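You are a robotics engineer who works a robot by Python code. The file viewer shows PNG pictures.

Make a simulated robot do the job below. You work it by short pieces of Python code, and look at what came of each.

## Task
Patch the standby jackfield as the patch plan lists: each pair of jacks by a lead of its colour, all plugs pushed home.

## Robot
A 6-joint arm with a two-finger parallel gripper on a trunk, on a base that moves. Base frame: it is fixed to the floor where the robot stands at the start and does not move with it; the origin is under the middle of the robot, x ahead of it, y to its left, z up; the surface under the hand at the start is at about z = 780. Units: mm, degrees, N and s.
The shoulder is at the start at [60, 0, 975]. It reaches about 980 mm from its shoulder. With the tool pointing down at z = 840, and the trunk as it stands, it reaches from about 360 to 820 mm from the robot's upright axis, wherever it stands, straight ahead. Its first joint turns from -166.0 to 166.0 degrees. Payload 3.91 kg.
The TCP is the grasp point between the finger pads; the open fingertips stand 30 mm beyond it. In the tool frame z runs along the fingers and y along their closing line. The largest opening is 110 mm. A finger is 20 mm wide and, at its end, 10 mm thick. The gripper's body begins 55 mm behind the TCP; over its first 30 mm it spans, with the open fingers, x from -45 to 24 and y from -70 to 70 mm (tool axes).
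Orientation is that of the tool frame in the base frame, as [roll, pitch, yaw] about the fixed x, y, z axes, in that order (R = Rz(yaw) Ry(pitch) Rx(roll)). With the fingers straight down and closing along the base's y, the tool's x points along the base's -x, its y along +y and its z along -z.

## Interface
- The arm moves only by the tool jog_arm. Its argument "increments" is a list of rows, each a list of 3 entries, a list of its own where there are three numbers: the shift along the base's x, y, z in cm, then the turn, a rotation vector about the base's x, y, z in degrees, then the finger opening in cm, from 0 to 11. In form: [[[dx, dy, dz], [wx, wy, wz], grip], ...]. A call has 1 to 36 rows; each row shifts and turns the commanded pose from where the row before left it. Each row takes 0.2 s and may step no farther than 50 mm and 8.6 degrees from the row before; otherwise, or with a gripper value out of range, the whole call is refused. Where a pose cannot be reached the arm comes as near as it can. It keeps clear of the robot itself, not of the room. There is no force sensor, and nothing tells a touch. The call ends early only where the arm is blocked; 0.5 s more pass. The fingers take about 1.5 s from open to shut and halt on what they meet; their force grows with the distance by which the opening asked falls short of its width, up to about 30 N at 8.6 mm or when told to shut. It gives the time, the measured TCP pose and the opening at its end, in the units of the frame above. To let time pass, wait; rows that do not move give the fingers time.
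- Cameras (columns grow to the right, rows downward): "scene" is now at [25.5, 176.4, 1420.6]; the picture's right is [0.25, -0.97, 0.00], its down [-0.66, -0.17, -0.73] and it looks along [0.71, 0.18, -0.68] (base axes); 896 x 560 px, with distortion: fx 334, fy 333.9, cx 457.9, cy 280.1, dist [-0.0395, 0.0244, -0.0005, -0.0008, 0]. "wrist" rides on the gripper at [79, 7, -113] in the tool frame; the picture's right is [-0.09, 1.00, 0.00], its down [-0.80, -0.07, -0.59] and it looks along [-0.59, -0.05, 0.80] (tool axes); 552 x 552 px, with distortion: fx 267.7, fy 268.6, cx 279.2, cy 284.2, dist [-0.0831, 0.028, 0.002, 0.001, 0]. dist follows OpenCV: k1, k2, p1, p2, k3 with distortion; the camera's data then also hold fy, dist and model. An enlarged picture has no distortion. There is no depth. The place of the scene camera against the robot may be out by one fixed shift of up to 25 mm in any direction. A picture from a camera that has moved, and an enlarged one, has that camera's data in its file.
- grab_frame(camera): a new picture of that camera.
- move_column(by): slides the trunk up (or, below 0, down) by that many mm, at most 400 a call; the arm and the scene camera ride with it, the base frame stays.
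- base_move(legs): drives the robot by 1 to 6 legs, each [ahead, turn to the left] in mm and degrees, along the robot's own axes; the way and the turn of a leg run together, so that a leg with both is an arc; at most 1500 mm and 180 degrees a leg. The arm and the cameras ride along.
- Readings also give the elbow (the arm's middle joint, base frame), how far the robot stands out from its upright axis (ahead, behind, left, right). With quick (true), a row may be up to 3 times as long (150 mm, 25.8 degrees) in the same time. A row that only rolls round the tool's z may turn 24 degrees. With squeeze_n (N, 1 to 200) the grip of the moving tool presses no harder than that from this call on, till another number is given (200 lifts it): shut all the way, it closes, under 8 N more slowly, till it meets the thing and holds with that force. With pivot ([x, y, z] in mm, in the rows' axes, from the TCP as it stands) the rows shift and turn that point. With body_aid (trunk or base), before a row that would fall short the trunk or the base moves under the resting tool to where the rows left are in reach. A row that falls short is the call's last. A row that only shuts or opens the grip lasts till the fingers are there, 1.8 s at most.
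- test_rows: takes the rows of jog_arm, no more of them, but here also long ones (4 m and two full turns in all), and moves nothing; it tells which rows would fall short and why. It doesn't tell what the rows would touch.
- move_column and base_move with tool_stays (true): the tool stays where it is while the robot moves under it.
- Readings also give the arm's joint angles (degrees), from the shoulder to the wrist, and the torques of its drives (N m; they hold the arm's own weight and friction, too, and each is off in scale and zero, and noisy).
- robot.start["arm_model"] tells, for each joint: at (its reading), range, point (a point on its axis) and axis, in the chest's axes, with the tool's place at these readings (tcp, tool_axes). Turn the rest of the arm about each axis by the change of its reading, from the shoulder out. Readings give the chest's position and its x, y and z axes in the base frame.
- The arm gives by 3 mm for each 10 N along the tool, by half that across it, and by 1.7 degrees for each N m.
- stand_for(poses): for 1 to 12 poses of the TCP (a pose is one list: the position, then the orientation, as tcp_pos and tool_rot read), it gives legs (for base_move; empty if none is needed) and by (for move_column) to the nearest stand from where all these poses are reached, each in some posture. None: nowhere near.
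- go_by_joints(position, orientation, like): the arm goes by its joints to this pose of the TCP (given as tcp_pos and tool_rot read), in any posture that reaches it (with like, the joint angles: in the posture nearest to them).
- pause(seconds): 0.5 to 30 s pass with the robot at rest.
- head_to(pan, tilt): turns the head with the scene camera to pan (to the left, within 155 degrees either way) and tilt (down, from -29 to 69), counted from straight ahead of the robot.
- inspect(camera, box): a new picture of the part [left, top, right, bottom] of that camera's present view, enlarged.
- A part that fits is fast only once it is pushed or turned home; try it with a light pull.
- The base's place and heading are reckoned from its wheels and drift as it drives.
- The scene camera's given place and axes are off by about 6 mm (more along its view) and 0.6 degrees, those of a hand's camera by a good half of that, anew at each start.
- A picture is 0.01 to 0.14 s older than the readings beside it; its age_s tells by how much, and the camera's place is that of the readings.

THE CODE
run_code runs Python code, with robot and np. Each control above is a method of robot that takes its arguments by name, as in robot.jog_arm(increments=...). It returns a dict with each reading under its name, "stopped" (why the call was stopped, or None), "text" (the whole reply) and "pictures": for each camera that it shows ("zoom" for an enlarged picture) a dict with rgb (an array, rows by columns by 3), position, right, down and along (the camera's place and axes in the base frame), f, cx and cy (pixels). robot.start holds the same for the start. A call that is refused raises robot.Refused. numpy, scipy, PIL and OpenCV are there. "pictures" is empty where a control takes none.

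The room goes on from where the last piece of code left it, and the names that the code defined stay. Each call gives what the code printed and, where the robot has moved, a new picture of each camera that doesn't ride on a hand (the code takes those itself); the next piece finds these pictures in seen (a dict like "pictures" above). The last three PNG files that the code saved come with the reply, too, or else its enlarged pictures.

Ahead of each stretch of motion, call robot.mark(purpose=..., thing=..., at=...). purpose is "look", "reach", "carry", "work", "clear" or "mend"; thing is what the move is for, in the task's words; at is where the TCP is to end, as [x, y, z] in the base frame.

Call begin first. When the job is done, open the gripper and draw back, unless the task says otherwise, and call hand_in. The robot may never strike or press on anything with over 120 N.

Request:
begin()

```text
The code runs in /workdir/runs/start0.
t: 0.0
tcp_pos: [310.8, 297.3, 1194.8]
tool_rot: [180.0, -0.1, -180.0]
grip_width: 110.1
joint angles: [-50.0, -3.0, 0.0, 95.2, 0.0, 87.8, 50.0]
joint torques: [-0.76, -14.17, 0.2, -7.68, -0.07, 0.08, -0.04]
elbow: [70.1, 14.1, 1375.8]
trunk travel left (down, up): [-400.0, 210.0]
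robot x, y, heading: [0.1, 3.4, -0.2]
stands out: [365.0, 260.0, 367.0, 263.0]
chest position: [1.4, -0.2, 974.2]
chest axes: [[1.0, 0.0, 0.0], [0.0, 1.0, 0.0], [0.0, 0.0, 1.0]]
head pan, tilt: [14.4, 43.0]
at 0 s; pictures: scene
```

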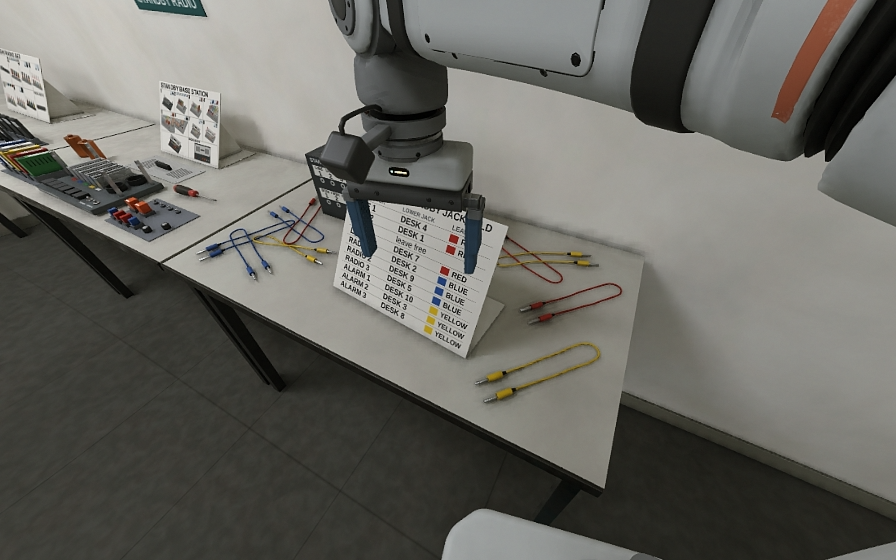

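```python
from PIL import Image
import cv2, json
print({k:v for k,v in robot.start.items() if k not in('pictures',)})
r=robot.grab_frame(camera='wrist')
print(r['text'])
p=r['pictures']['wrist']
print({k:v for k,v in p.items() if k!='rgb'})
Image.fromarray(p['rgb']).resize((1104,1104),Image.LANCZOS).save('w.png')
r=robot.inspect(camera='scene',box=[320,180,520,370])
Image.fromarray(r['pictures']['zoom']['rgb']).save('z.png')
print({k:v for k,v in r['pictures']['zoom'].items() if k!='rgb'})
r=robot.inspect(camera='scene',box=[180,130,400,300])
Image.fromarray(r['pictures']['zoom']['rgb']).save('z2.png')
```

```text
{'stopped': None, 'text': 't: 0.0\ntcp_pos: [310.8, 297.3, 1194.8]\ntool_rot: [180.0, -0.1, -180.0]\ngrip_width: 110.1\njoint angles: [-50.0, -3.0, 0.0, 95.2, 0.0, 87.8, 50.0]\njoint torques: [-0.76, -14.17, 0.2, -7.68, -0.07, 0.08, -0.04]\nelbow: [70.1, 14.1, 1375.8]\ntrunk travel left (down, up): [-400.0, 210.0]\nrobot x, y, heading: [0.1, 3.4, -0.2]\nstands out: [365.0, 260.0, 367.0, 263.0]\nchest position: [1.4, -0.2, 974.2]\nchest axes: [[1.0, 0.0, 0.0], [0.0, 1.0, 0.0], [0.0, 0.0, 1.0]]\nhead pan, tilt: [14.4, 43.0]', 't': 0.0, 'tcp_pos': [310.8, 297.3, 1194.8], 'tool_rot': [180.0, -0.1, -180.0], 'grip_width': 110.1, 'joint angles': [-50.0, -3.0, 0.0, 95.2, 0.0, 87.8, 50.0], 'joint torques': [-0.76, -14.17, 0.2, -7.68, -0.07, 0.08, -0.04], 'elbow': [70.1, 14.1, 1375.8], 'trunk travel left (down, up)': [-400.0, 210.0], 'robot x, y, heading': [0.1, 3.4, -0.2], 'stands out': [365.0, 260.0, 367.0, 263.0], 'chest position': [1.4, -0.2, 974.2], 'chest axes': [[1.0, 0.0, 0.0], [0.0, 1.0, 0.0], [0.0, 0.0, 1.0]], 'head pan, tilt': [14.4, 43.0], 'arm_model': {'at': [-49.96, -2.96, 0.0, 95.21, 0.0, 87.75, 49.95], 'range': [[-164.0, 164.0], [-84.0, 118.0], [0.0, 0.0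], [2.0, 147.0], [-164.0, 164.0], [-115.0, 115.0], [-172.0, 172.0]], 'point': [[60.0, 0.0, -159.8], [60.0, 0.0, 0.2], [56.0, -4.8, 120.0], [71.0, 13.0, 401.6], [148.0, 104.7, 434.7], [309.8, 297.2, 424.9], [309.8, 297.2, 354.9]], 'axis': [[0.0, 0.0, -1.0], [-0.7656, 0.6434, 0.0], [0.0, 0.0, 0.0], [-0.7656, 0.6434, 0.0], [0.6429, 0.765, -0.0391], [-0.7656, 0.6434, -0.0001], [0.0001, 0.0001, -1.0]], 'slides': [False, False, False, False, False, False, False], 'tcp': [309.8, 297.2, 219.9], 'tool_axes': [[-1.0, 0.0, -0.0001], [0.0, 1.0, 0.0001], [0.0001, 0.0001, -1.0]]}}
taken
{'position': array([ 230.4,  304.6, 1309. ]), 'right': array([ 8.800e-02,  9.961e-01, -1.000e-04]), 'down': array([ 0.8001, -0.0705,  0.5957]), 'along': array([ 0.5933, -0.0525, -0.8033]), 'f': 267.7, 'cx': 279.2, 'cy': 284.2, 'fy': 268.6, 'dist': array([-0.0831,  0.028 ,  0.002 ,  0.001 ,  0.    ]), 'model': 'radial', 'age_s': 0.042}
{'position': array([  25.5,  176.4, 1420.6]), 'right': array([ 0.2495, -0.9684,  0.    ]), 'down': array([-0.6611, -0.1703, -0.7307]), 'along': array([ 0.7076,  0.1823, -0.6827]), 'f': 982.0, 'cx': 560.4, 'cy': 296.4, 'age_s': 0.014}
at 0 s; pictures: w.png, z.png, z2.png
```

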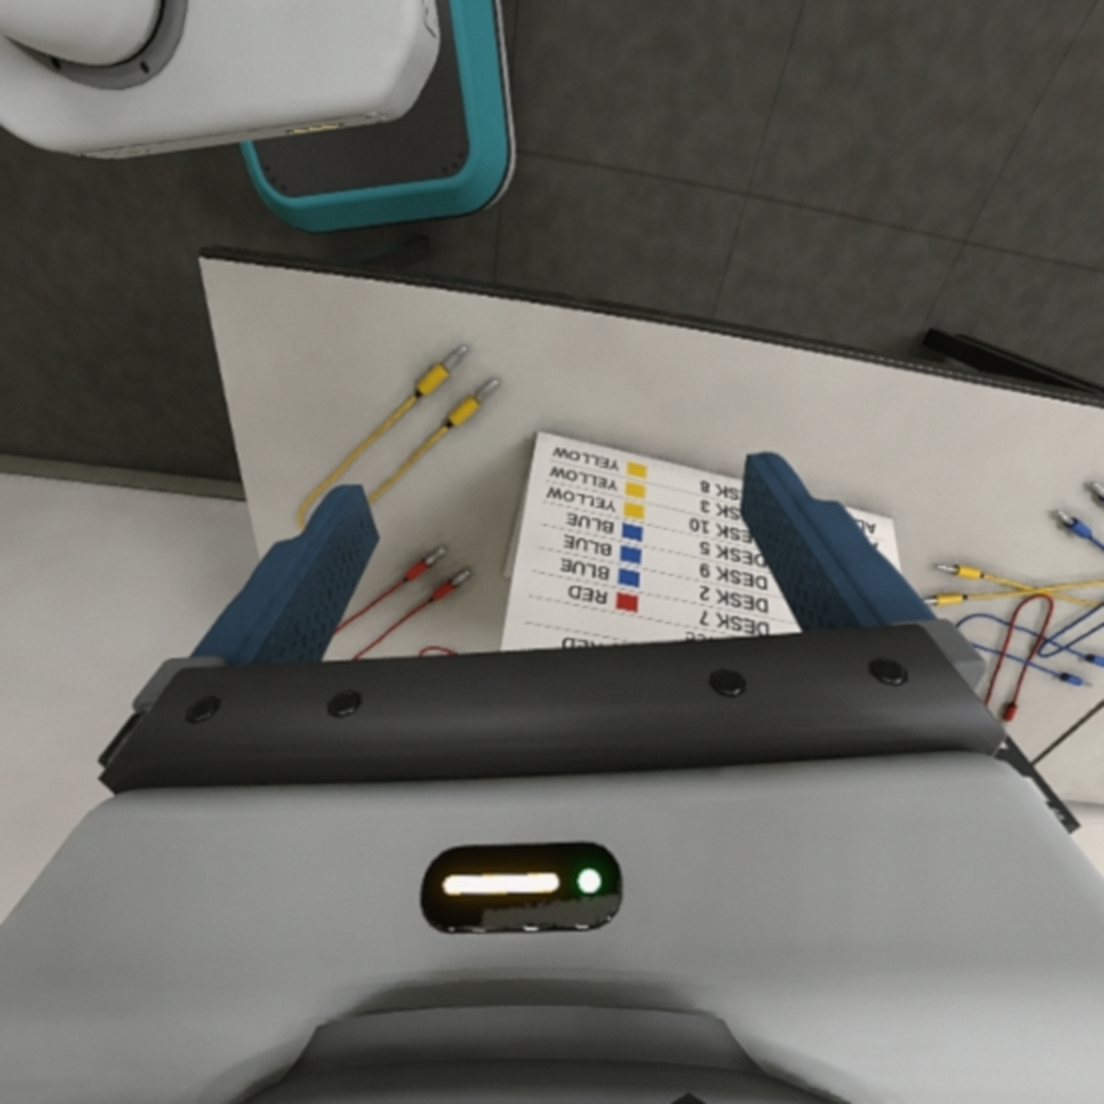

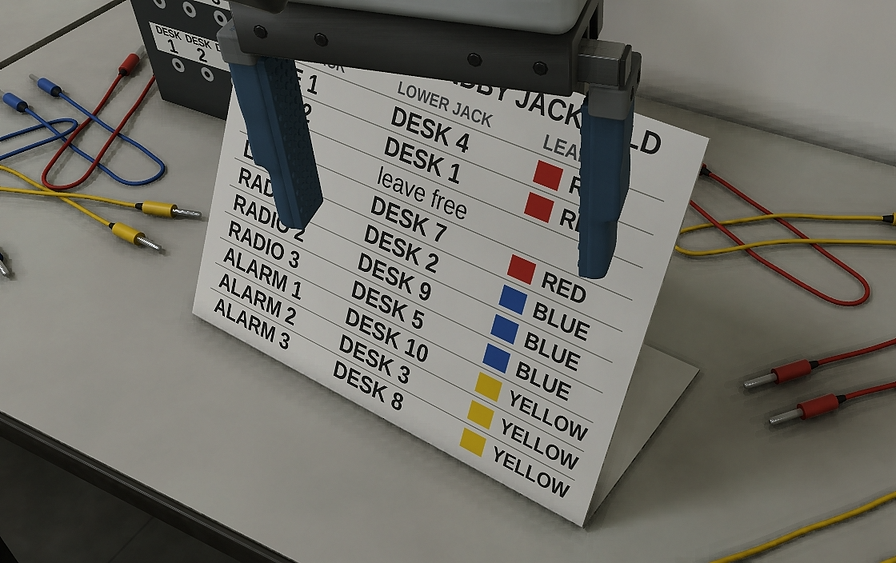

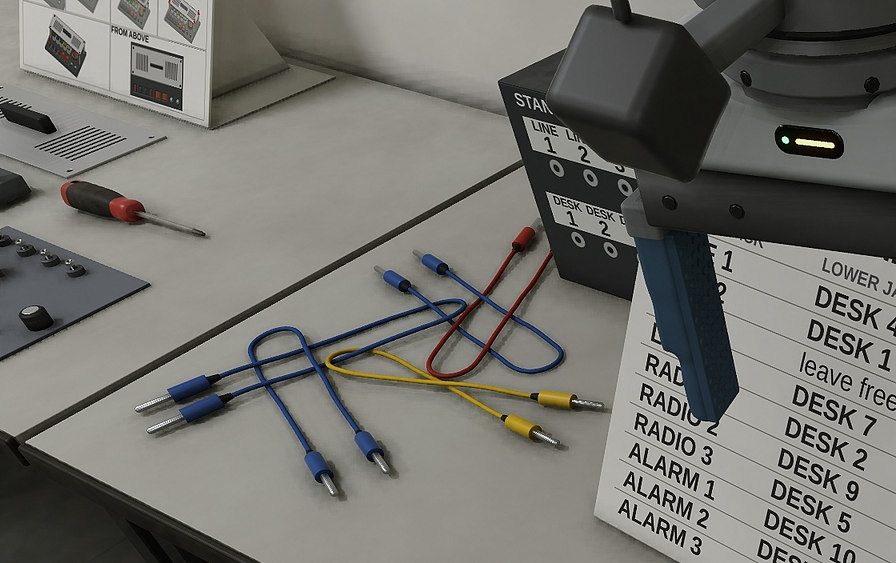

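```python
from scipy.spatial.transform import Rotation as Rot
np.set_printoptions(precision=1,suppress=True,linewidth=160)
def ray(p,u,v):
    f=p['f'];fy=p.get('fy',f)
    if 'dist' in p and p['dist'] is not None:
        K=np.array([[f,0,p['cx']],[0,fy,p['cy']],[0,0,1.]])
        x,y=cv2.undistortPointsIter(np.array([[[u,v]]],float),K,np.array(p['dist'],float),None,None,(3,100,1e-9))[0,0]
    else: x,y=(u-p['cx'])/f,(v-p['cy'])/fy
    d=np.array(p['right'])*x+np.array(p['down'])*y+np.array(p['along'])
    return np.array(p['position'],float),d/np.linalg.norm(d)
def onz(p,u,v,z=780):
    o,d=ray(p,u,v);return o+d*(z-o[2])/d[2]
def proj(p,X):
    X=np.atleast_2d(np.array(X,float))-p['position']
    c=np.stack([X@p['right'],X@p['down'],X@p['along']],1)
    x=c[:,0]/c[:,2];y=c[:,1]/c[:,2]
    if 'dist' in p and p['dist'] is not None:
        k1,k2,p1,p2,k3=p['dist'];r2=x*x+y*y;s=1+k1*r2+k2*r2*r2+k3*r2**3
        x,y=x*s+2*p1*x*y+p2*(r2+2*x*x),y*s+p1*(r2+2*y*y)+2*p2*x*y
    return np.stack([x*p['f']+p['cx'],y*p.get('fy',p['f'])+p['cy']],1)
def tri(obs):
    A=np.zeros((3,3));b=np.zeros(3);rs=[ray(*o) for o in obs]
    for o,d in rs:
        M=np.eye(3)-np.outer(d,d);A+=M;b+=M@o
    X=np.linalg.solve(A,b)
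    return X,[np.linalg.norm(np.cross(X-o,d)) for o,d in rs]
s0=robot.start['pictures']['scene'];w0=p
for n,uv in dict(c_fr=(603,489),c_br=(645,257),c_fl=(162,265),c_bl=(315,178),cardL=(333,285),cardR=(466,358),cardback=(505,304),jackL=(323,213),y1=(495,376),y2=(505,393),r1=(537,305),r2=(545,317),y3=(577,254),y4=(583,263),b1=(212,247),b2=(215,253),b3=(250,270),b4=(265,264),y5=(312,259),y6=(321,250),b5=(274,213),b6=(285,208),r=(312,202)).items():
    print(n,onz(s0,*uv))
print(tri([(s0,603,489),(w0,100,129)]))
print(tri([(s0,466,358),(w0,269,216)]))
print(tri([(s0,495,376),(w0,231,205)]))
r=robot.inspect(camera='scene',box=[470,200,660,340])
Image.fromarray(r['pictures']['zoom']['rgb']).save('z.png')
```

```text
c_fr [247.2 -21.3 780. ]
c_br [ 933.3 -183.2  780. ]
c_fl [ 532.  1221.9  780. ]
c_bl [1150.9 1089.7  780. ]
cardL [583.5 678.4 780. ]
cardR [445.1 265.6 780. ]
cardback [631.6 205.5 780. ]
jackL [911.4 907.  780. ]
y1 [416.1 194.4 780. ]
y2 [382.  167.4 780. ]
r1 [648.8 123.9 780. ]
r2 [612.2 100.8 780. ]
y3 [895.2  21.1 780. ]
y4 [855.3   3.7 780. ]
b1 [ 643.3 1144.9  780. ]
b2 [ 620.1 1111.8  780. ]
b3 [579.1 948.9 780. ]
b4 [613.6 923.7 780. ]
y5 [669.8 799.1 780. ]
y6 [716.1 796.4 780. ]
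b5 [ 868.  1081.2  780. ]
b6 [ 908.  1063.5  780. ]
r [970.9 989.8 780. ]
(array([248.8, -22.7, 775.1]), [np.float64(0.18928422642818848), np.float64(0.18928422642812837)])
(array([441.4, 264.8, 785.7]), [np.float64(0.047834010393176314), np.float64(0.04783401039326201)])
(array([407.1, 193.6, 795.6]), [np.float64(0.5695700144671416), np.float64(0.5695700144671317)])
at 0 s; pictures: z.png
```

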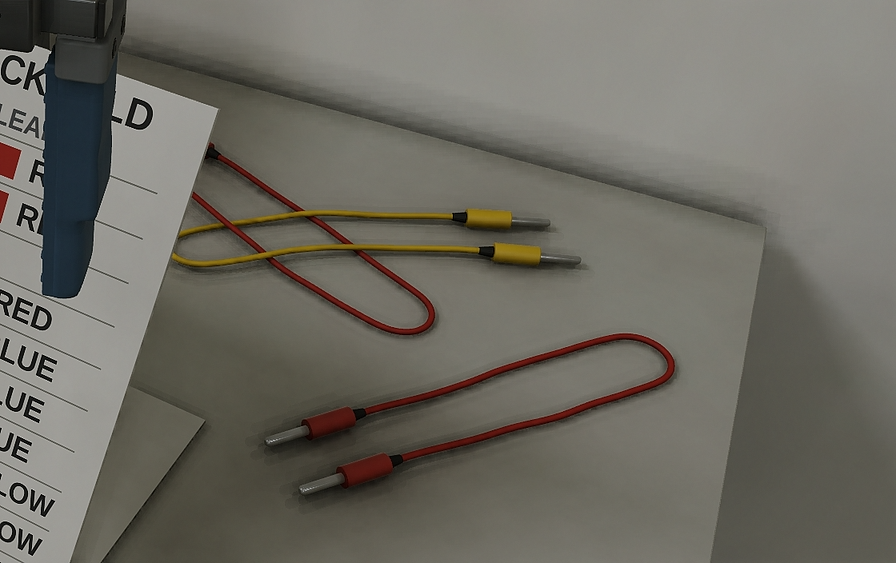

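```python
O=np.array([248,-22.,0]);eu=np.array([.9748,-.2233,0]);es=np.array([.2233,.9748,0])
def T(X): X=np.array(X,float)-O;return np.array([X@eu,X@es,X[2]])
# card top right: intersect ray with vertical plane through right edge
a=onz(s0,466,358);b=onz(s0,505,304);n=np.cross(b-a,[0,0,1.]);o,d=ray(s0,508.5,224);X=o+d*((a-o)@n)/(d@n);print('card top',X,T(X),T(a),T(b),T(onz(s0,333,285)))
a=onz(s0,323,213);o,d=ray(s0,305,151)
for zz in (900,920,940,960,980):print(zz,T(onz(s0,305,151,zz)),T(a))
for z in (150,250,350): print(z,[onz(w0,u/2,v/2,z) for u,v in [(510,170),(470,215),(310,230),(245,150),(500,10)]])
print('leg',T(onz(w0,425/2,245/2,0)),onz(w0,425/2,245/2,0),T(onz(w0,930/2,335/2,0)),T(onz(s0,280,390,0)),T(onz(s0,128,296,0)))
for z in (700,800,815): print(z,[onz(w0,u/2,v/2,z) for u,v in [(415,80),(380,115),(60,152)]],[onz(s0,u,v,z) for u,v in [(478,510),(445,545),(640,555)]])
r=robot.inspect(camera='wrist',box=[0,0,300,200])
Image.fromarray(r['pictures']['zoom']['rgb']).save('z.png')
r=robot.inspect(camera='scene',box=[300,100,490,280])
Image.fromarray(r['pictures']['zoom']['rgb']).save('z2.png')
r=robot.inspect(camera='scene',box=[460,320,620,420])
Image.fromarray(r['pictures']['zoom']['rgb']).save('z3.png'); zy=r['pictures']['zoom']
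```

```text
card top [ 590.9  218.6 1051.3] [ 280.5  311.1 1051.3] [127.9 324.4 780. ] [323.1 307.4 780. ] [170.7 757.6 780. ]
900 [ 621.  1281.5  900. ] [ 439.2 1053.7  780. ]
920 [ 587.1 1237.8  920. ] [ 439.2 1053.7  780. ]
940 [ 553.2 1194.1  940. ] [ 439.2 1053.7  780. ]
960 [ 519.3 1150.4  960. ] [ 439.2 1053.7  780. ]
980 [ 485.4 1106.7  980. ] [ 439.2 1053.7  780. ]
150 [array([196.9, 219.9, 150. ]), array([259.5, 136.5, 150. ]), array([ 250.1, -170.9,  150. ]), array([ 116.5, -245.3,  150. ]), array([-13.4, 232.3, 150. ])]
250 [array([199.8, 227.2, 250. ]), array([257., 151., 250.]), array([ 248.4, -129.9,  250. ]), array([ 126.3, -197.9,  250. ]), array([  7.6, 238.6, 250. ])]
350 [array([202.7, 234.5, 350. ]), array([254.5, 165.5, 350. ]), array([246.7, -88.9, 350. ]), array([ 136.1, -150.4,  350. ]), array([ 28.7, 244.8, 350. ])]
leg [52.7 43.1  0. ] [309.    8.2   0. ] [  64.4 1228.7    0. ] [  45.1 1232.1    0. ] [  54.9 2534.8    0. ]
700 [array([138.9, 185.9, 700. ]), array([159.4, 148.8, 700. ]), array([ 154.8, -158.4,  700. ])] [array([183.1, 178.7, 700. ]), array([118.8, 223.1, 700. ]), array([ 188.1, -100.8,  700. ])]
800 [array([153.9, 205.4, 800. ]), array([171.1, 174.4, 800. ]), array([167.2, -82.4, 800. ])] [array([161.2, 178.4, 800. ]), array([105.8, 216.6, 800. ]), array([165.6, -62.3, 800. ])]
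815 [array([156.1, 208.3, 815. ]), array([172.8, 178.2, 815. ]), array([169.1, -71. , 815. ])] [array([157.9, 178.3, 815. ]), array([103.9, 215.6, 815. ]), array([162.2, -56.6, 815. ])]
at 0 s; pictures: z.png, z2.png, z3.png
```

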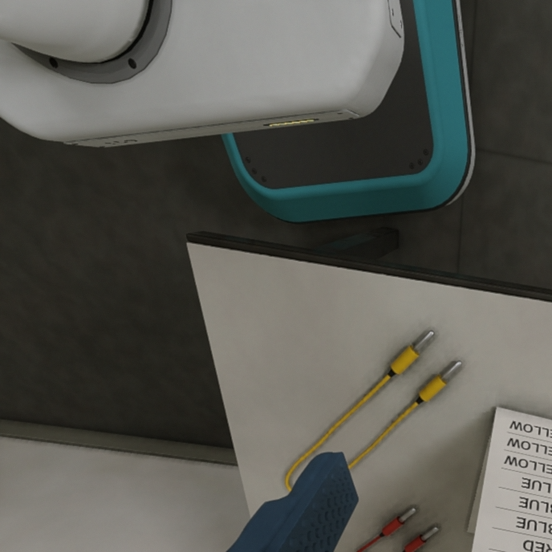

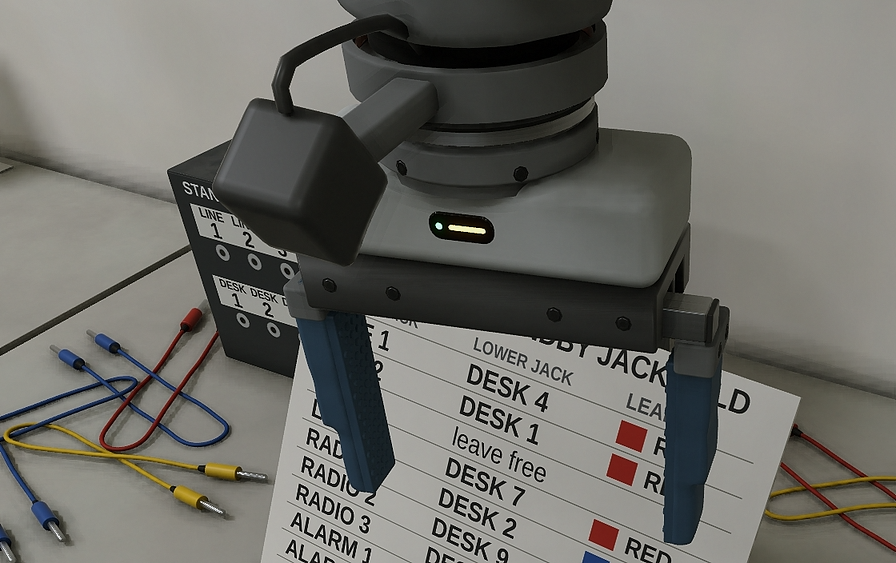

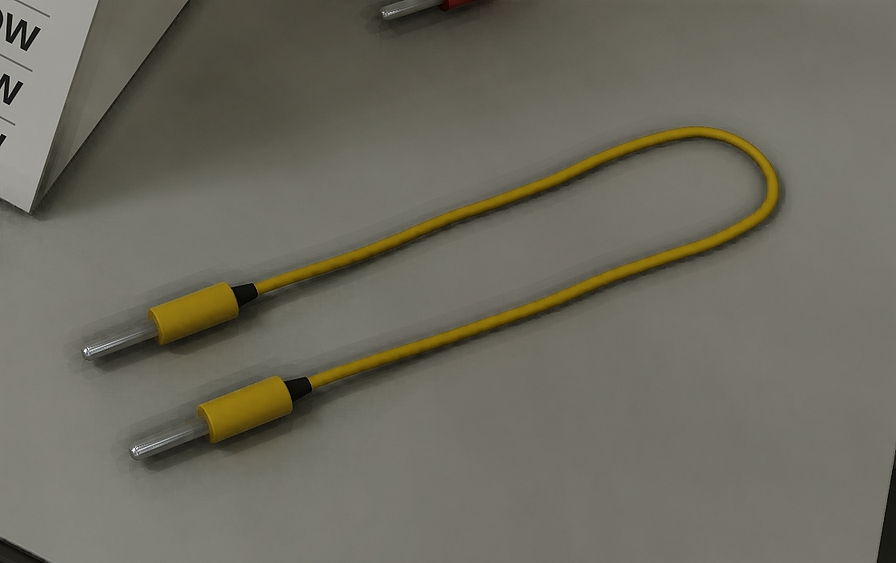

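```python
pts=[(84,353),(155,327),(234,300),(257,289)]
P=[onz(zy,*q,787) for q in pts];print([np.linalg.norm(P[i+1]-P[i]) for i in range(3)],P)
print(np.linalg.norm(P[1]-zy['position'])/zy['f']*np.hypot(12,36))
c=[(257,289),(400,238),(550,183),(640,141),(700,131),(750,150),(773,190),(745,222),(680,254),(550,300),(420,346),(312,382)]
C=np.array([onz(zy,*q,782) for q in c]);print(np.linalg.norm(np.diff(C,axis=0),axis=1).sum())
r=robot.inspect(camera='scene',box=[290,140,370,230]);zj=r['pictures']['zoom']
Image.fromarray(zj['rgb']).save('z.png');print(zj['rgb'].shape,zj['f'])
```

```text
[np.float64(29.61558406863463), np.float64(33.38310435064209), np.float64(10.55947418054972)] [array([384. , 231.4, 787. ]), array([401.4, 207.4, 787. ]), array([420.4, 180. , 787. ]), array([427.4, 172.1, 787. ])]
15.175828417794788
468.93680582478066
(563, 896, 3) 2057.0
at 0 s; pictures: z.png
```

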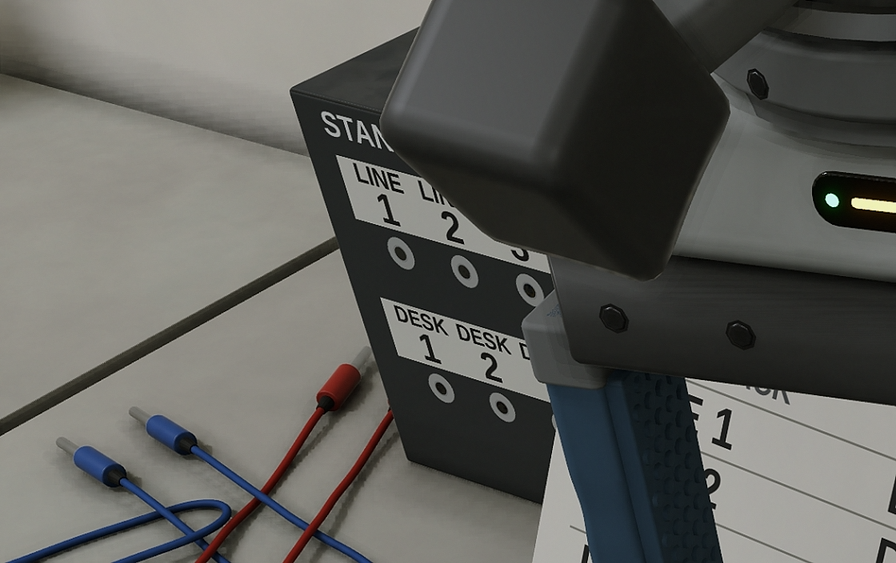

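```python
a=onz(zj,408,460);b=onz(zj,541,503);print(T(a),T(b))
n=np.cross(b-a,[0,0,1.]);n/=np.linalg.norm(n);print(n*100)
def onp(p,u,v,a,n):
    o,d=ray(p,u,v);return o+d*((a-o)@n)/(d@n)
for q in [(291,90),(401,253),(465,272),(529,290),(441,388),(502,407)]: print(T(onp(zj,*q,a,n)))
print(T(onz(zj,415,30,1005)))
```

```text
[ 437.1 1050.3  780. ] [437.6 950.8 780. ]
[-97.6  21.9   0. ]
[ 437.1 1049.5  997.1]
[ 437.3 1004.3  918.8]
[437.5 960.4 918.1]
[437.7 917.4 918. ]
[ 437.3 1004.5  838.8]
[437.5 960.7 838.6]
[ 511.5 1034.  1005. ]
at 0 s; pictures: none, as the robot has not moved
```

```python
def zoom(cam,box,name=None):
    r=robot.inspect(camera=cam,box=[int(round(b)) for b in box]);p=r['pictures']['zoom']
    if name: Image.fromarray(p['rgb']).save(name)
    return p
def RR(e): return Rot.from_euler('xyz',e,degrees=True).as_matrix()
tcp0=np.array(robot.start['tcp_pos']);R0=RR(robot.start['tool_rot'])
def draw(p,pts,name,col=(255,0,0),rad=2,scale=1):
    im=p['rgb'].copy()
    if scale!=1: im=cv2.resize(im,None,fx=scale,fy=scale,interpolation=cv2.INTER_CUBIC)
    for u,v in proj(p,pts): cv2.circle(im,(int(round((u+.5)*scale-.5)),int(round((v+.5)*scale-.5))),rad,col,-1)
    Image.fromarray(im).save(name)
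tips=np.array([[x,sy*y,z] for x in(-10,10) for sy in(-1,1) for y in (55,65) for z in (30,)]+[[x,sy*55,0] for x in(-10,10) for sy in(-1,1)])
W=tcp0+tips@R0.T
pa=zoom('scene',[340,190,500,290]);draw(pa,W,'a.png')
pb=zoom('wrist',[110,220,220,330]);draw(pb,W,'b.png')
pc=zoom('wrist',[350,210,460,320]);draw(pc,W,'c.png')
print(pb['f'],pb['rgb'].shape)
```

```text
1271.0 (552, 552, 3)
at 0 s; pictures: a.png, b.png, c.png
```

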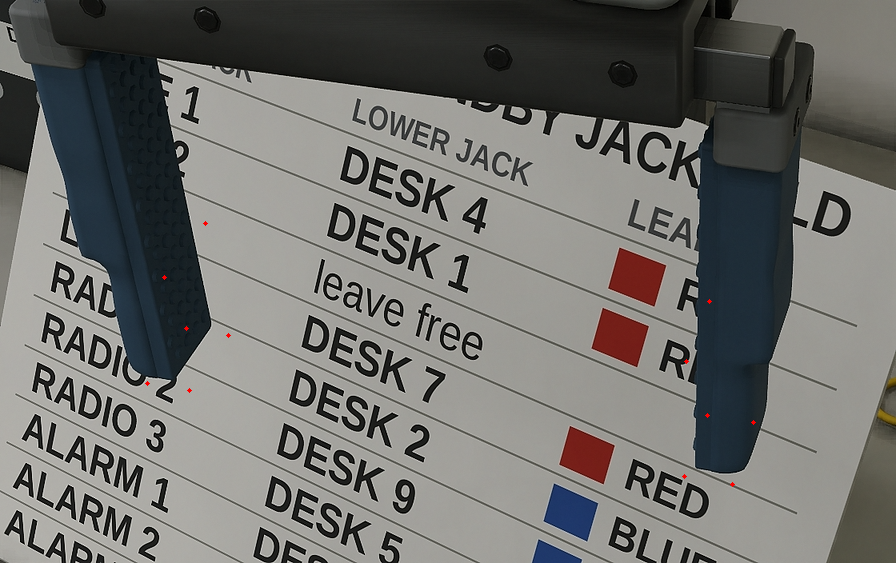

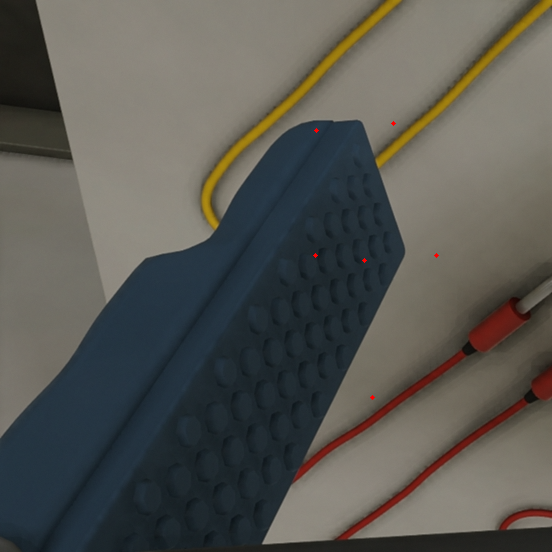

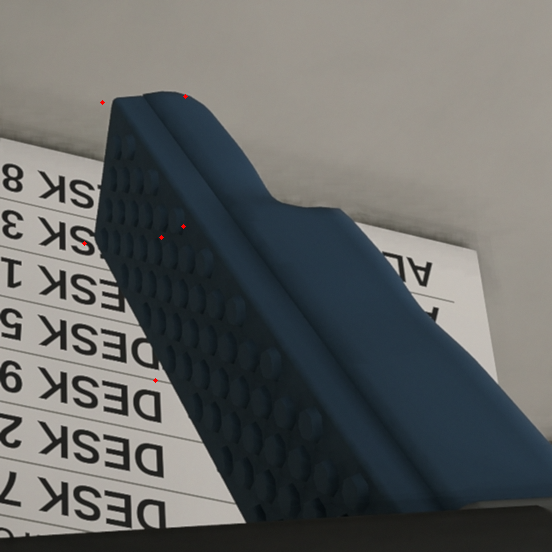

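```python
AM=robot.start['arm_model']
JI=[0,1,3,4,5,6]
qa=np.array(AM['at'])[JI];PT=np.array(AM['point'])[JI];AX=np.array(AM['axis'])[JI];AX/=np.linalg.norm(AX,axis=1)[:,None]
RG=np.array(AM['range'])[JI];TC0=np.array(AM['tcp']);TA0=np.array(AM['tool_axes']).T
U_,_,V_=np.linalg.svd(TA0);TA0=U_@V_
def rv(v): return Rot.from_rotvec(v).as_matrix()
def lg(R): return Rot.from_matrix(R).as_rotvec()
def Rz(a): return rv(np.array([0,0,np.radians(a)]))
def fk(q,ch):
    R=ch[1].copy();t=ch[0].copy();ps=[];ax=[]
    for i in range(6):
        ps.append(R@PT[i]+t);ax.append(R@AX[i])
        Ri=rv(AX[i]*np.radians(q[i]-qa[i]));t=t+R@(PT[i]-Ri@PT[i]);R=R@Ri
    return R@TC0+t,R@TA0,np.array(ps),np.array(ax)
def ik(p,R,q0,ch,it=60,lim=True):
    q=np.array(q0,float)
    for k in range(it):
        pp,Rr,ps,ax=fk(q,ch);e=np.r_[p-pp,300*lg(R@Rr.T)]
        if np.linalg.norm(e)<.05:break
        J=np.vstack([np.cross(ax,pp-ps).T,300*ax.T])
        dq=np.degrees(J.T@np.linalg.solve(J@J.T+25*np.eye(6),e));m=np.abs(dq).max()
        q+=dq*min(1,15/m)
        if lim:q=np.clip(q,RG[:,0],RG[:,1])
    return q,np.linalg.norm(e)
class S: pass
st=S()
def upd(r):
    st.r=r;st.p=np.array(r['tcp_pos']);st.R=RR(r['tool_rot']);st.q=np.array(r['joint angles'])[JI];st.w=r['grip_width']
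    st.ch=(np.array(r['chest position']),np.array(r['chest axes']).T);st.base=np.array(r['robot x, y, heading'])
upd(robot.start);st.cp=st.p.copy();st.cR=st.R.copy();st.g=11.0
def GR(psi,th,roll=0):
    d=np.array([np.cos(np.radians(psi)),np.sin(np.radians(psi)),0]);z=np.array([0,0,1.]);s,c=np.sin(np.radians(th)),np.cos(np.radians(th))
    return rv(d*np.radians(roll))@np.stack([-c*d-s*z,np.cross(z,d),s*d-c*z],1)
z1=zoom('scene',[505,275,635,335],'a.png')
z2=zoom('scene',[480,225,610,295],'b.png')
```

```text
at 0 s; pictures: a.png, b.png
```

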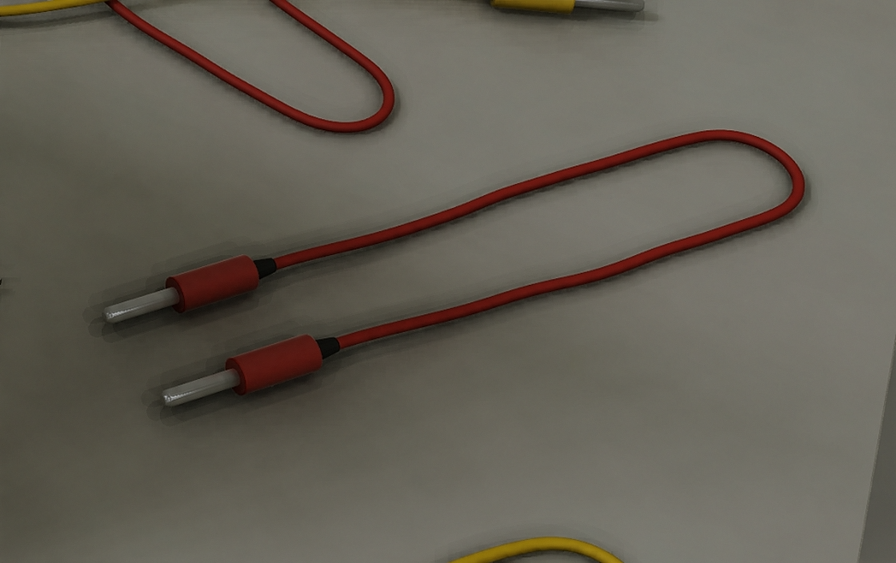

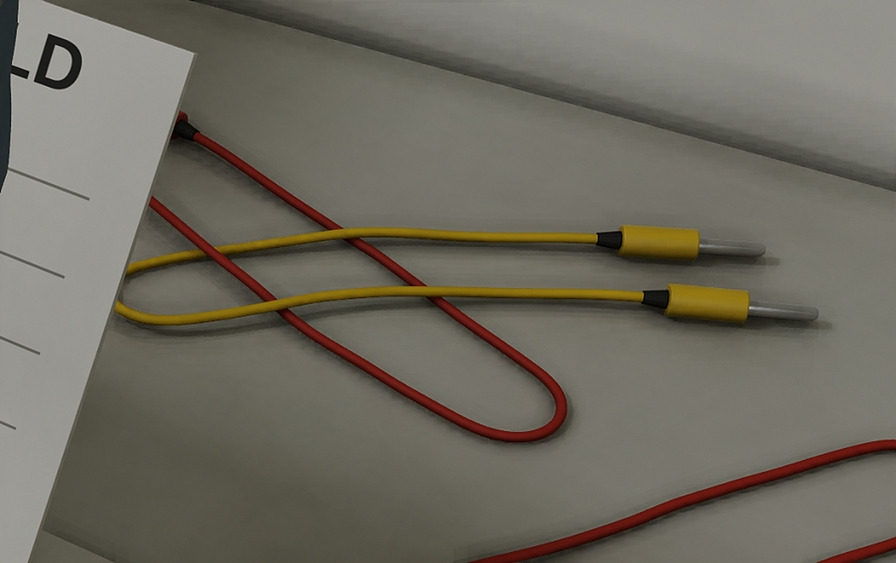

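```python
def plug(p,tip,boot,z=787.5):
    a=onz(p,*tip,z);b=onz(p,*boot,z);d=(a-b);L=np.linalg.norm(d);d/=L
    return a,np.degrees(np.arctan2(d[1],d[0])),L
PL={}
PL['r1']=plug(z1,(106,316),(275,265));PL['r2']=plug(z1,(165,399),(339,345))
PL['y3']=plug(z2,(766,249),(597,239));PL['y4']=plug(z2,(818,314),(643,297))
PL['y1']=plug(zy,(84,353),(257,289));PL['y2']=plug(zy,(132,453),(311,385))
a=onz(z2,197,136,785);b=onz(z2,330,225,785);d=(a-b)/np.linalg.norm(a-b);PL['r3']=(a+73*d,np.degrees(np.arctan2(d[1],d[0])),73)
for k,(a,ps,L) in PL.items(): print(k,a,T(a),round(ps,1),round(ps+12.9,1),round(L,1))
HT=-12.9
def toB(u,s,z): return O+u*eu+s*es+np.array([0,0,z])
def dvec(ps): return np.array([np.cos(np.radians(ps)),np.sin(np.radians(ps)),0])
def grasp_tcp(tip,ps,th,back=52,ztab=780,clr=2):
    d=dvec(ps);c=tip-d*back;c[2]=ztab+clr;R=GR(ps,th)
    return c-R@np.array([10,0,30.]),R
def ikall(p,R,ch):
    out=[]
    az=np.degrees(np.arctan2(*((ch[1].T@(p-205*R[:,2]-ch[0])-[60,0,0])[[1,0]])))
    for j5 in(-120,-40,40,120):
      for j6 in(-60,60):
        for j7 in(-130,0,130):
            q,e=ik(p,R,[-az,30,90,j5,j6,j7],ch)
            if e<.5 and not any(np.abs(q-o).max()<3 for o in out): out.append(q)
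    return out
for k in('r1','r2'):
    p,R=grasp_tcp(PL[k][0],PL[k][1],38);print(k,p,ikall(p,R,st.ch))
for sb,h in ((540,975),(540,1100),(480,975)):
    ch=(toB(-190,sb,h),Rz(HT));print('stand',sb,h)
    for k in('y1','y2','y3','y4','r3'):
        p,R=grasp_tcp(PL[k][0],PL[k][1],38);print(' ',k,ikall(p,R,ch))
    for s_,z in((1004,838),(1004,918),(784,838),(608,838),(608,918)):
        p,R=grasp_tcp(toB(437+30,s_,z),HT,38,ztab=z-7.5);print(' ',s_,z,ikall(p,R,ch))
```

```text
r1 [612.5 163.6 787.5] [313.8 262.3 787.5] 125.3 138.2 72.8
r2 [577.8 138.4 787.5] [285.7 229.9 787.5] 125.1 138.0 72.7
y3 [890.1 -19.9 787.5] [625.4 145.4 787.5] -81.1 -68.2 73.4
y4 [849.4 -39.9 787.5] [590.3 116.8 787.5] -84.5 -71.6 72.9
y1 [383.7 231.3 787.5] [ 75.7 277.2 787.5] 126.3 139.2 73.4
y2 [349.2 206.1 787.5] [ 47.7 244.9 787.5] 125.8 138.7 73.2
r3 [959.7 293.7 785. ] [623.3 466.6 785. ] 52.1 65.0 73
r1 [648.7 112.5 811.8] [array([  -0.8,   54.6,   74.1, -148.6,  -77.3,   41.2]), array([  -0.9,   54.6,   74.1,   31.4,   77.2, -138.7])]
r2 [613.7  87.1 811.8] [array([   1.5,   50.2,   83.5, -149. ,  -73.8,   37.2]), array([   1.5,   50.2,   83.5,   31. ,   73.8, -142.8])]
stand 540 975
  y1 []
  y2 []
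  y3 [array([ 17.7,  64. ,  54.4, -43.2,  43.9,  77.7]), array([  17.7,   64. ,   54.4,  136.9,  -43.9, -102.4])]
  y4 [array([ 20.3,  61.3,  60.2, -45.6,  42.3,  81.5]), array([ 20.3,  61.3,  60.2, 134.5, -42.3, -98.5])]
  r3 [array([  20. ,   63.5,   55.5, -137.2,  -64.6,   74.7]), array([  19.9,   63.5,   55.6,   42.8,   64.6, -105.3])]
  1004 838 [array([-48.7,  45. ,  84.8, 126.8, -35.3, -90.7]), array([-48.7,  45. ,  84.8, -53.2,  35.3,  89.4])]
  1004 918 [array([ -48.7,   39.1,   81.9,  135.3,  -41. , -101.4]), array([-48.7,  39.1,  81.9, -44.8,  41. ,  78.6])]
  784 838 [array([-30.9,  29.7, 115. ,  94.4, -18.5, -69.4]), array([-30.9,  29.7, 115. , -85.6,  18.5, 110.6])]
  608 838 [array([ -9.5,  23.9, 126.2,  37.3,  -9.6, -29.4]), array([  -9.5,   23.9,  126.2, -142.8,    9.6,  150.6])]
  608 918 [array([ -9.5,  14.6, 123.2, -52.1,   7.4,  59.3]), array([  -9.5,   14.6,  123.2,  128.1,   -7.4, -120.8])]
stand 540 1100
  y1 []
  y2 []
  y3 [array([ 17.8,  76.2,  49.7, -49.2,  38.8,  85.7]), array([ 17.7,  76.1,  49.7, 130.8, -38.8, -94.3])]
  y4 [array([ 20.3,  73.4,  56. , -52.7,  37.1,  90.8]), array([ 20.3,  73.4,  55.9, 127.3, -37.2, -89.2])]
  r3 [array([  20. ,   75.6,   51. , -134.4,  -59.2,   68.7]), array([  19.9,   75.6,   50.9,   45.6,   59.2, -111.2])]
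  1004 838 [array([-48.7,  56.9,  84.1, 111.4, -29.8, -72.4]), array([-48.7,  56.8,  84.1, -68.6,  29.8, 107.6])]
  1004 918 [array([-48.7,  48.9,  85.2, 121.4, -32.8, -84.1]), array([-48.7,  48.9,  85.3, -58.6,  32.8,  95.9])]
  784 838 [array([-30.9,  45. , 114.3,  55.7, -22.5, -28.4]), array([ -30.9,   45. ,  114.3, -124.3,   22.5,  151.7])]
  608 838 [array([ -9.5,  41.4, 125.5,  13.8, -25.1,  -5.1])]
  608 918 [array([ -9.5,  29.9, 126.7,  22.6, -15.3, -14.4]), array([  -9.5,   29.9,  126.7, -157.5,   15.3,  165.6])]
stand 480 975
  y1 []
  y2 []
  y3 [array([ 13.1,  61.2,  60.4, -46.1,  44.5,  85. ]), array([ 13.1,  61.2,  60.4, 134. , -44.5, -95.1])]
  y4 [array([ 15.6,  58.3,  66.4, -48.5,  42.9,  89.1]), array([ 15.6,  58.3,  66.4, 131.5, -43. , -91. ])]
  r3 [array([  15.3,   60.3,   62.2, -135.1,  -59.3,   75.2]), array([  15.3,   60.3,   62.2,   44.9,   59.3, -104.8])]
  1004 838 [array([-52.1,  51.1,  72.4, -47.3,  41.3,  84.5]), array([-52.1,  51.1,  72.4, 132.7, -41.3, -95.5])]
  1004 918 [array([-52.1,  45.8,  69.3, -41.3,  47.4,  76.1]), array([ -52.1,   45.8,   69.3,  138.7,  -47.4, -103.9])]
  784 838 [array([-36.7,  33. , 108.6, 105.7, -22.5, -76.5]), array([-36.7,  33. , 108.6, -74.4,  22.4, 103.5])]
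  608 838 [array([-17.4,  25.2, 123.7,  62.6, -12. , -48.2]), array([ -17.4,   25.2,  123.7, -117.5,   12. ,  131.9])]
  608 918 [array([ -17.4,   16.2,  120.8,  120.3,  -12.3, -107.1]), array([-17.4,  16.2, 120.8, -59.7,  12.3,  73. ])]
at 0 s; pictures: none, as the robot has not moved
```

```python
from scipy.spatial.transform import Slerp
from scipy.ndimage import gaussian_filter1d
# obstacles in table frame
CARD=np.array([[128,324,780],[171,758,780],[323,745,1051],[280,311,1051.]])
def TT(X): X=np.atleast_2d(X)-O;return np.stack([X@eu,X@es,X[:,2]],1)
def d_quad(P,Q):
    a=Q[1]-Q[0];b=Q[3]-Q[0];s=np.clip((P-Q[0])@a/(a@a),0,1);t=np.clip((P-Q[0])@b/(b@b),0,1)
    return np.linalg.norm(P-Q[0]-s[:,None]*a-t[:,None]*b,axis=1)
def d_box(P,lo,hi):
    d=np.maximum(np.array(lo)-P,P-np.array(hi));return np.linalg.norm(np.maximum(d,0),axis=1)+np.minimum(d.max(1),0)
JF=[[437,562,780],[600,1050,997]]
def body(q,ch,g):
    p,R,ps,ax=fk(q,ch);L=[];h=g*5
    for x in(-10,10):
        for y in(h,h+10,-h,-h-10): L+=[[x,y,30,0],[x,y,0,0],[x,y*1.0+np.sign(y)*8,-25,0]]
    nf=len(L)
    for x in(-45,24):
        for y in(-70,-35,0,35,70): L+=[[x,y,-55,0],[x,y,-85,0],[x,y,-110,0]]
    L+=[[88,7,-125,32],[0,0,-130,46],[0,0,-165,48],[0,0,-205,62]]
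    L=np.array(L,float);P=p+L[:,:3]@R.T;r=L[:,3]
    A=[ps[2]+(ps[4]-ps[2])*t for t in np.linspace(0,1,8)]+[ps[1]+(ps[2]-ps[1])*t for t in np.linspace(.2,1,6)]
    return np.vstack([P,A]),np.r_[r,[62]*8,[70]*6],nf
def clear(q,ch,g):
    P,r,nf=body(q,ch,g);P=TT(P)
    c=(d_quad(P,CARD)-r).min();j=(d_box(P,*JF)-r);t=d_box(P,[0,0,740],[700,2600,780])-r;w=(705-P[:,0]-r).min()
    return np.array([c,j[:nf].min(),j[nf:].min(),t[:nf].min(),t[nf:].min(),w])
def plan(wps,v=40,w=7,rnd=25,acc=3,g0=None):
    # wps: (p,R,grip[,vmax]) ; returns list of absolute rows
    P=[st.cp]+[np.array(x[0],float) for x in wps];Rs=[st.cR]+[x[1] for x in wps];G=[st.g]+[x[2] for x in wps];V=[x[3] if len(x)>3 else v for x in wps]
    pp=[];rr=[];gg=[];vv=[]
    for i in range(len(wps)):
        dr=lg(Rs[i+1]@Rs[i].T);n=max(int(np.ceil(max(np.linalg.norm(P[i+1]-P[i]),np.degrees(np.linalg.norm(dr))*v/w)*2)),1)
        for t in np.arange(n)/n:
            pp.append(P[i]+(P[i+1]-P[i])*t);rr.append(Rot.from_matrix(rv(dr*t)@Rs[i]).as_quat());gg.append(G[i]+(G[i+1]-G[i])*t);vv.append(V[i])
    pp.append(P[-1]);rr.append(Rot.from_matrix(Rs[-1]).as_quat());gg.append(G[-1]);vv.append(V[-1])
    pp=np.array(pp);rr=np.array(rr);gg=np.array(gg);vv=np.array(vv,float)
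    for i in range(1,len(rr)):
        if rr[i]@rr[i-1]<0: rr[i]*=-1
    n=len(pp)
    if rnd>0 and len(wps)>1:
        def sm(a):
            k=min(n-1,int(rnd*8));e=np.vstack([2*a[0]-a[k:0:-1],a,2*a[-1]-a[-2:-k-2:-1]]);return gaussian_filter1d(e,min(rnd*2,k/4+.01),axis=0,mode='nearest')[k:k+n]
        pp=sm(pp);rr=sm(rr)
    rr/=np.linalg.norm(rr,axis=1)[:,None]
    # timing
    ds=.5;a=v/acc;sp=vv.copy();sp[0]=min(sp[0],a*.35);sp[-1]=min(sp[-1],a*.25)
    for i in range(1,n): sp[i]=min(sp[i],np.sqrt(sp[i-1]**2+2*a*ds))
    for i in range(n-2,-1,-1): sp[i]=min(sp[i],np.sqrt(sp[i+1]**2+2*a*ds))
    t=np.r_[0,np.cumsum(ds/((sp[1:]+sp[:-1])/2))];N=max(1,int(np.ceil(t[-1])));tt=np.linspace(0,t[-1],N+1)[1:]
    f=lambda A:np.stack([np.interp(tt,t,A[:,k]) for k in range(A.shape[1])],1)
    return list(zip(f(pp),Rot.from_quat(f(rr)).as_matrix(),np.interp(tt,t,gg)))
def sim(rows,q=None,ch=None,show=False):
    q=st.q.copy() if q is None else q;ch=ch or st.ch;C=[];Q=[q];E=[]
    for p,R,g in rows:
        q,e=ik(p,R,q,ch);Q.append(q);E.append(e);C.append(clear(q,ch,g))
        if show:print(TT(p)[0],q,round(e,1),C[-1])
    Q=np.array(Q);C=np.array(C)
    print('rows',len(rows),'ikerr',round(max(E),1),'maxdq',np.abs(np.diff(Q,axis=0)).max(0),'lim',np.minimum(Q-RG[:,0],RG[:,1]-Q).min(0),'min|j6|',round(np.abs(Q[:,4]).min(),1))
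    print('  end q',q,' clear card,jf_f,jf_b,tab_f,tab_b,wall',C.min(0))
    return max(E),q
def incs(rows):
    out=[];p,R=st.cp,st.cR
    for p2,R2,g in rows:
        out.append([list(map(float,(p2-p)/10)),list(map(float,np.degrees(lg(R2@R.T)))),float(np.clip(g,0,11))]);p,R=p2,R2
    return out
def run(rows,**kw):
    k=int(np.ceil(len(rows)/36));m=int(np.ceil(len(rows)/k))
    for i in range(0,len(rows),m):
        part=rows[i:i+m];r=robot.jog_arm(increments=incs(part),**kw);upd(r);st.cp,st.cR,st.g=part[-1]
        e=st.p-st.cp;er=np.degrees(lg(st.R@st.cR.T))
        if r['stopped'] or np.linalg.norm(e)>6: print('!!',r['text']);return r
    print('t',r['t'],'tcp',st.p,'err',e,er.round(2).tolist(),'w',st.w,'q',st.q,'chz',st.ch[0][2])
    return r
TH=38
gp,gR=grasp_tcp(PL['r2'][0],PL['r2'][1],TH)
wps=[([470,110,1185],GR(62,15),7),([590,60,1060],GR(112,33),4),(gp+[0,0,110],gR,3.4)]
rows=plan(wps);sim(rows)
print(robot.test_rows(increments=incs(rows))['text'])
```

```text
rows 23 ikerr 0.0 maxdq [ 4.7  4.4  3.2  3.6  2.6 11.8] lim [114.   76.7  46.6 134.1  27.2  35. ] min|j6| 75.6
  end q [   1.5   41.3   81.1   29.9   83.5 -137. ]  clear card,jf_f,jf_b,tab_f,tab_b,wall [119.2 352.7 326.3 112.  154.1 217.1]
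every row is in reach
at 0 s; pictures: scene
```

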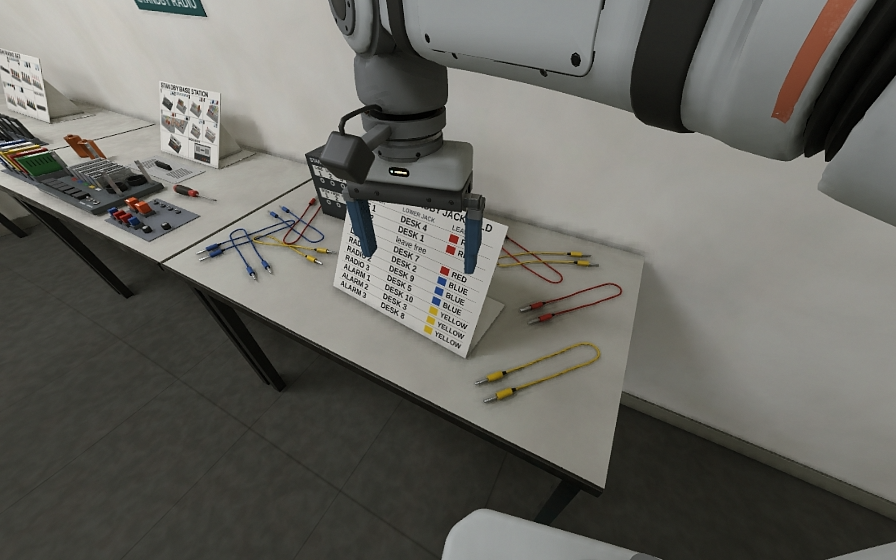

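```python
VIEWS={}
def keep(name,cam,box=None,f=None):
    p=zoom(cam,box,f) if box is not None else robot.grab_frame(camera=cam)['pictures'][cam]
    if box is None and f: Image.fromarray(p['rgb']).resize((p['rgb'].shape[1]*2,p['rgb'].shape[0]*2),Image.LANCZOS).save(f)
    p=dict(p);p['cam']=cam;p['tcp']=st.p.copy();p['R']=st.R.copy();p['cp']=st.cp.copy();p['cR']=st.cR.copy();p['q']=st.q.copy();p['ch']=st.ch;p['w']=st.w;VIEWS[name]=p;return p
keep('w0_red','wrist',[165,245,257,337],'a.png');keep('w0_yel','wrist',[185,150,277,242],'b.png');keep('w0_cor','wrist',[60,90,152,182]);keep('w0_card','wrist',[250,200,350,330]);keep('w0_left','wrist',[452,230,552,370]);keep('w0','wrist')
robot.mark(purpose='reach',thing='red lead, first plug',at=gp.tolist())
r=run(rows)
p=keep('w1','wrist',None,'c.png')
```

```text
t 5.1 tcp [613.   87.1 921.1] err [-0.7 -0.  -0.7] [0.21, 0.05, 0.16] w 34.3 q [   1.5   41.6   80.9   30.    83.6 -137.1] chz 974.3
at 5 s; pictures: scene, a.png, b.png, c.png
```

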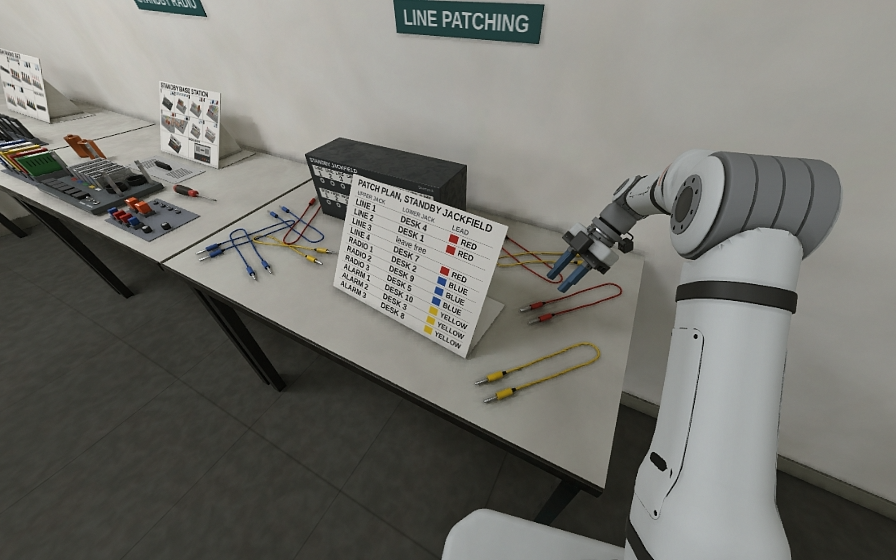

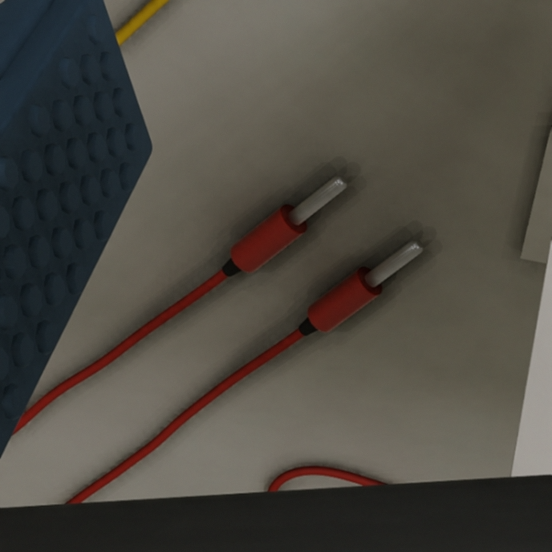

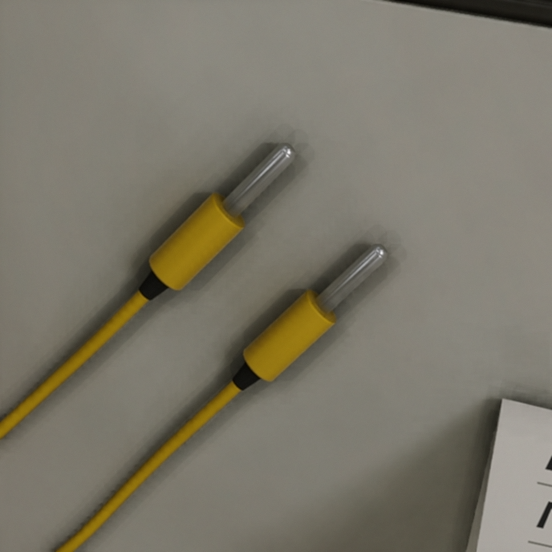

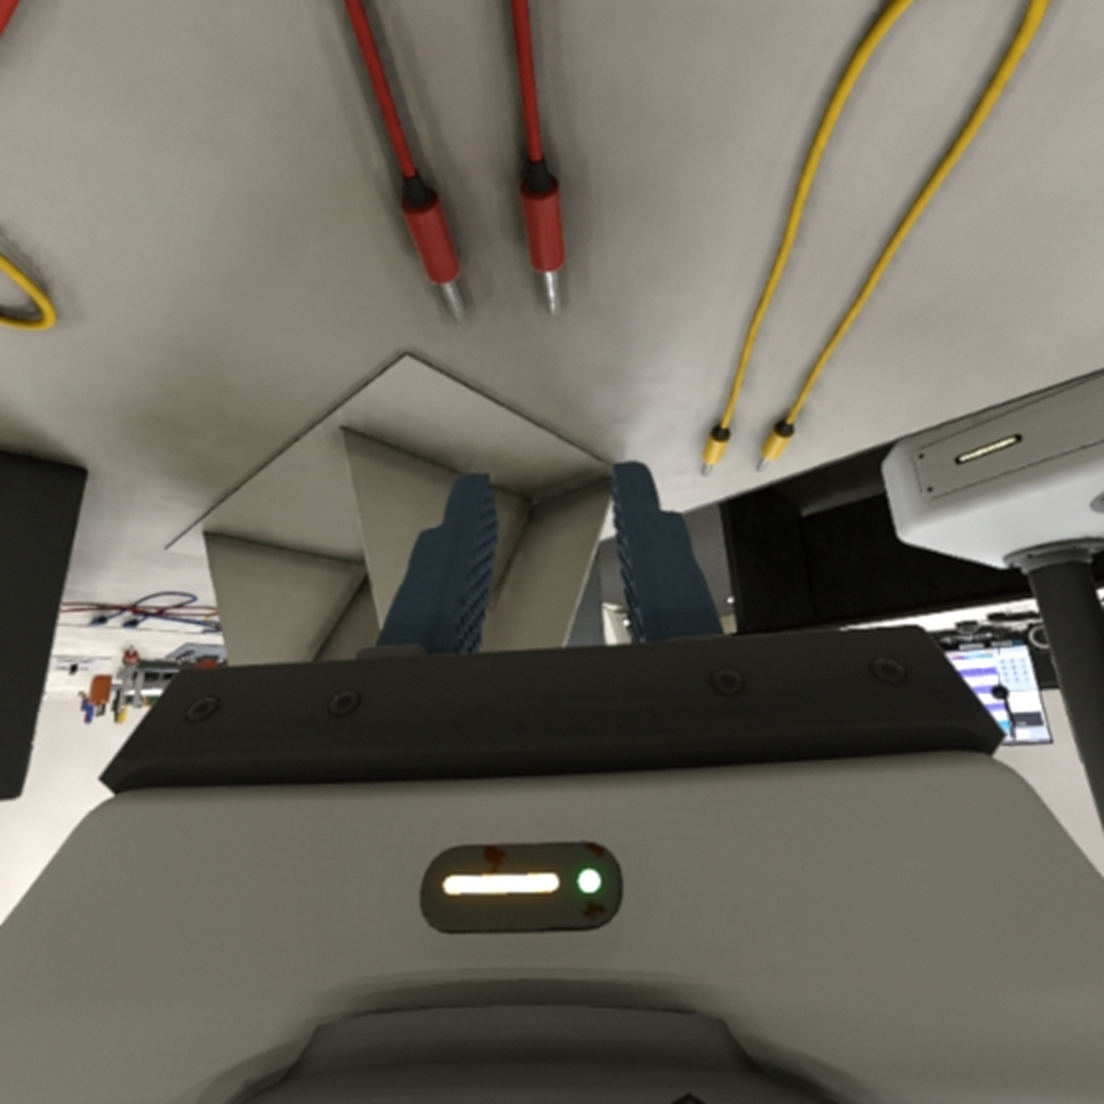

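```python
keep('s1_card','scene',[295,130,525,365],'a.png')
keep('w1_red','wrist',[195,72,287,164],'b.png')
keep('s1_hand','scene',[530,170,680,310],'c.png')
```

```text
at 5 s; pictures: a.png, b.png, c.png
```

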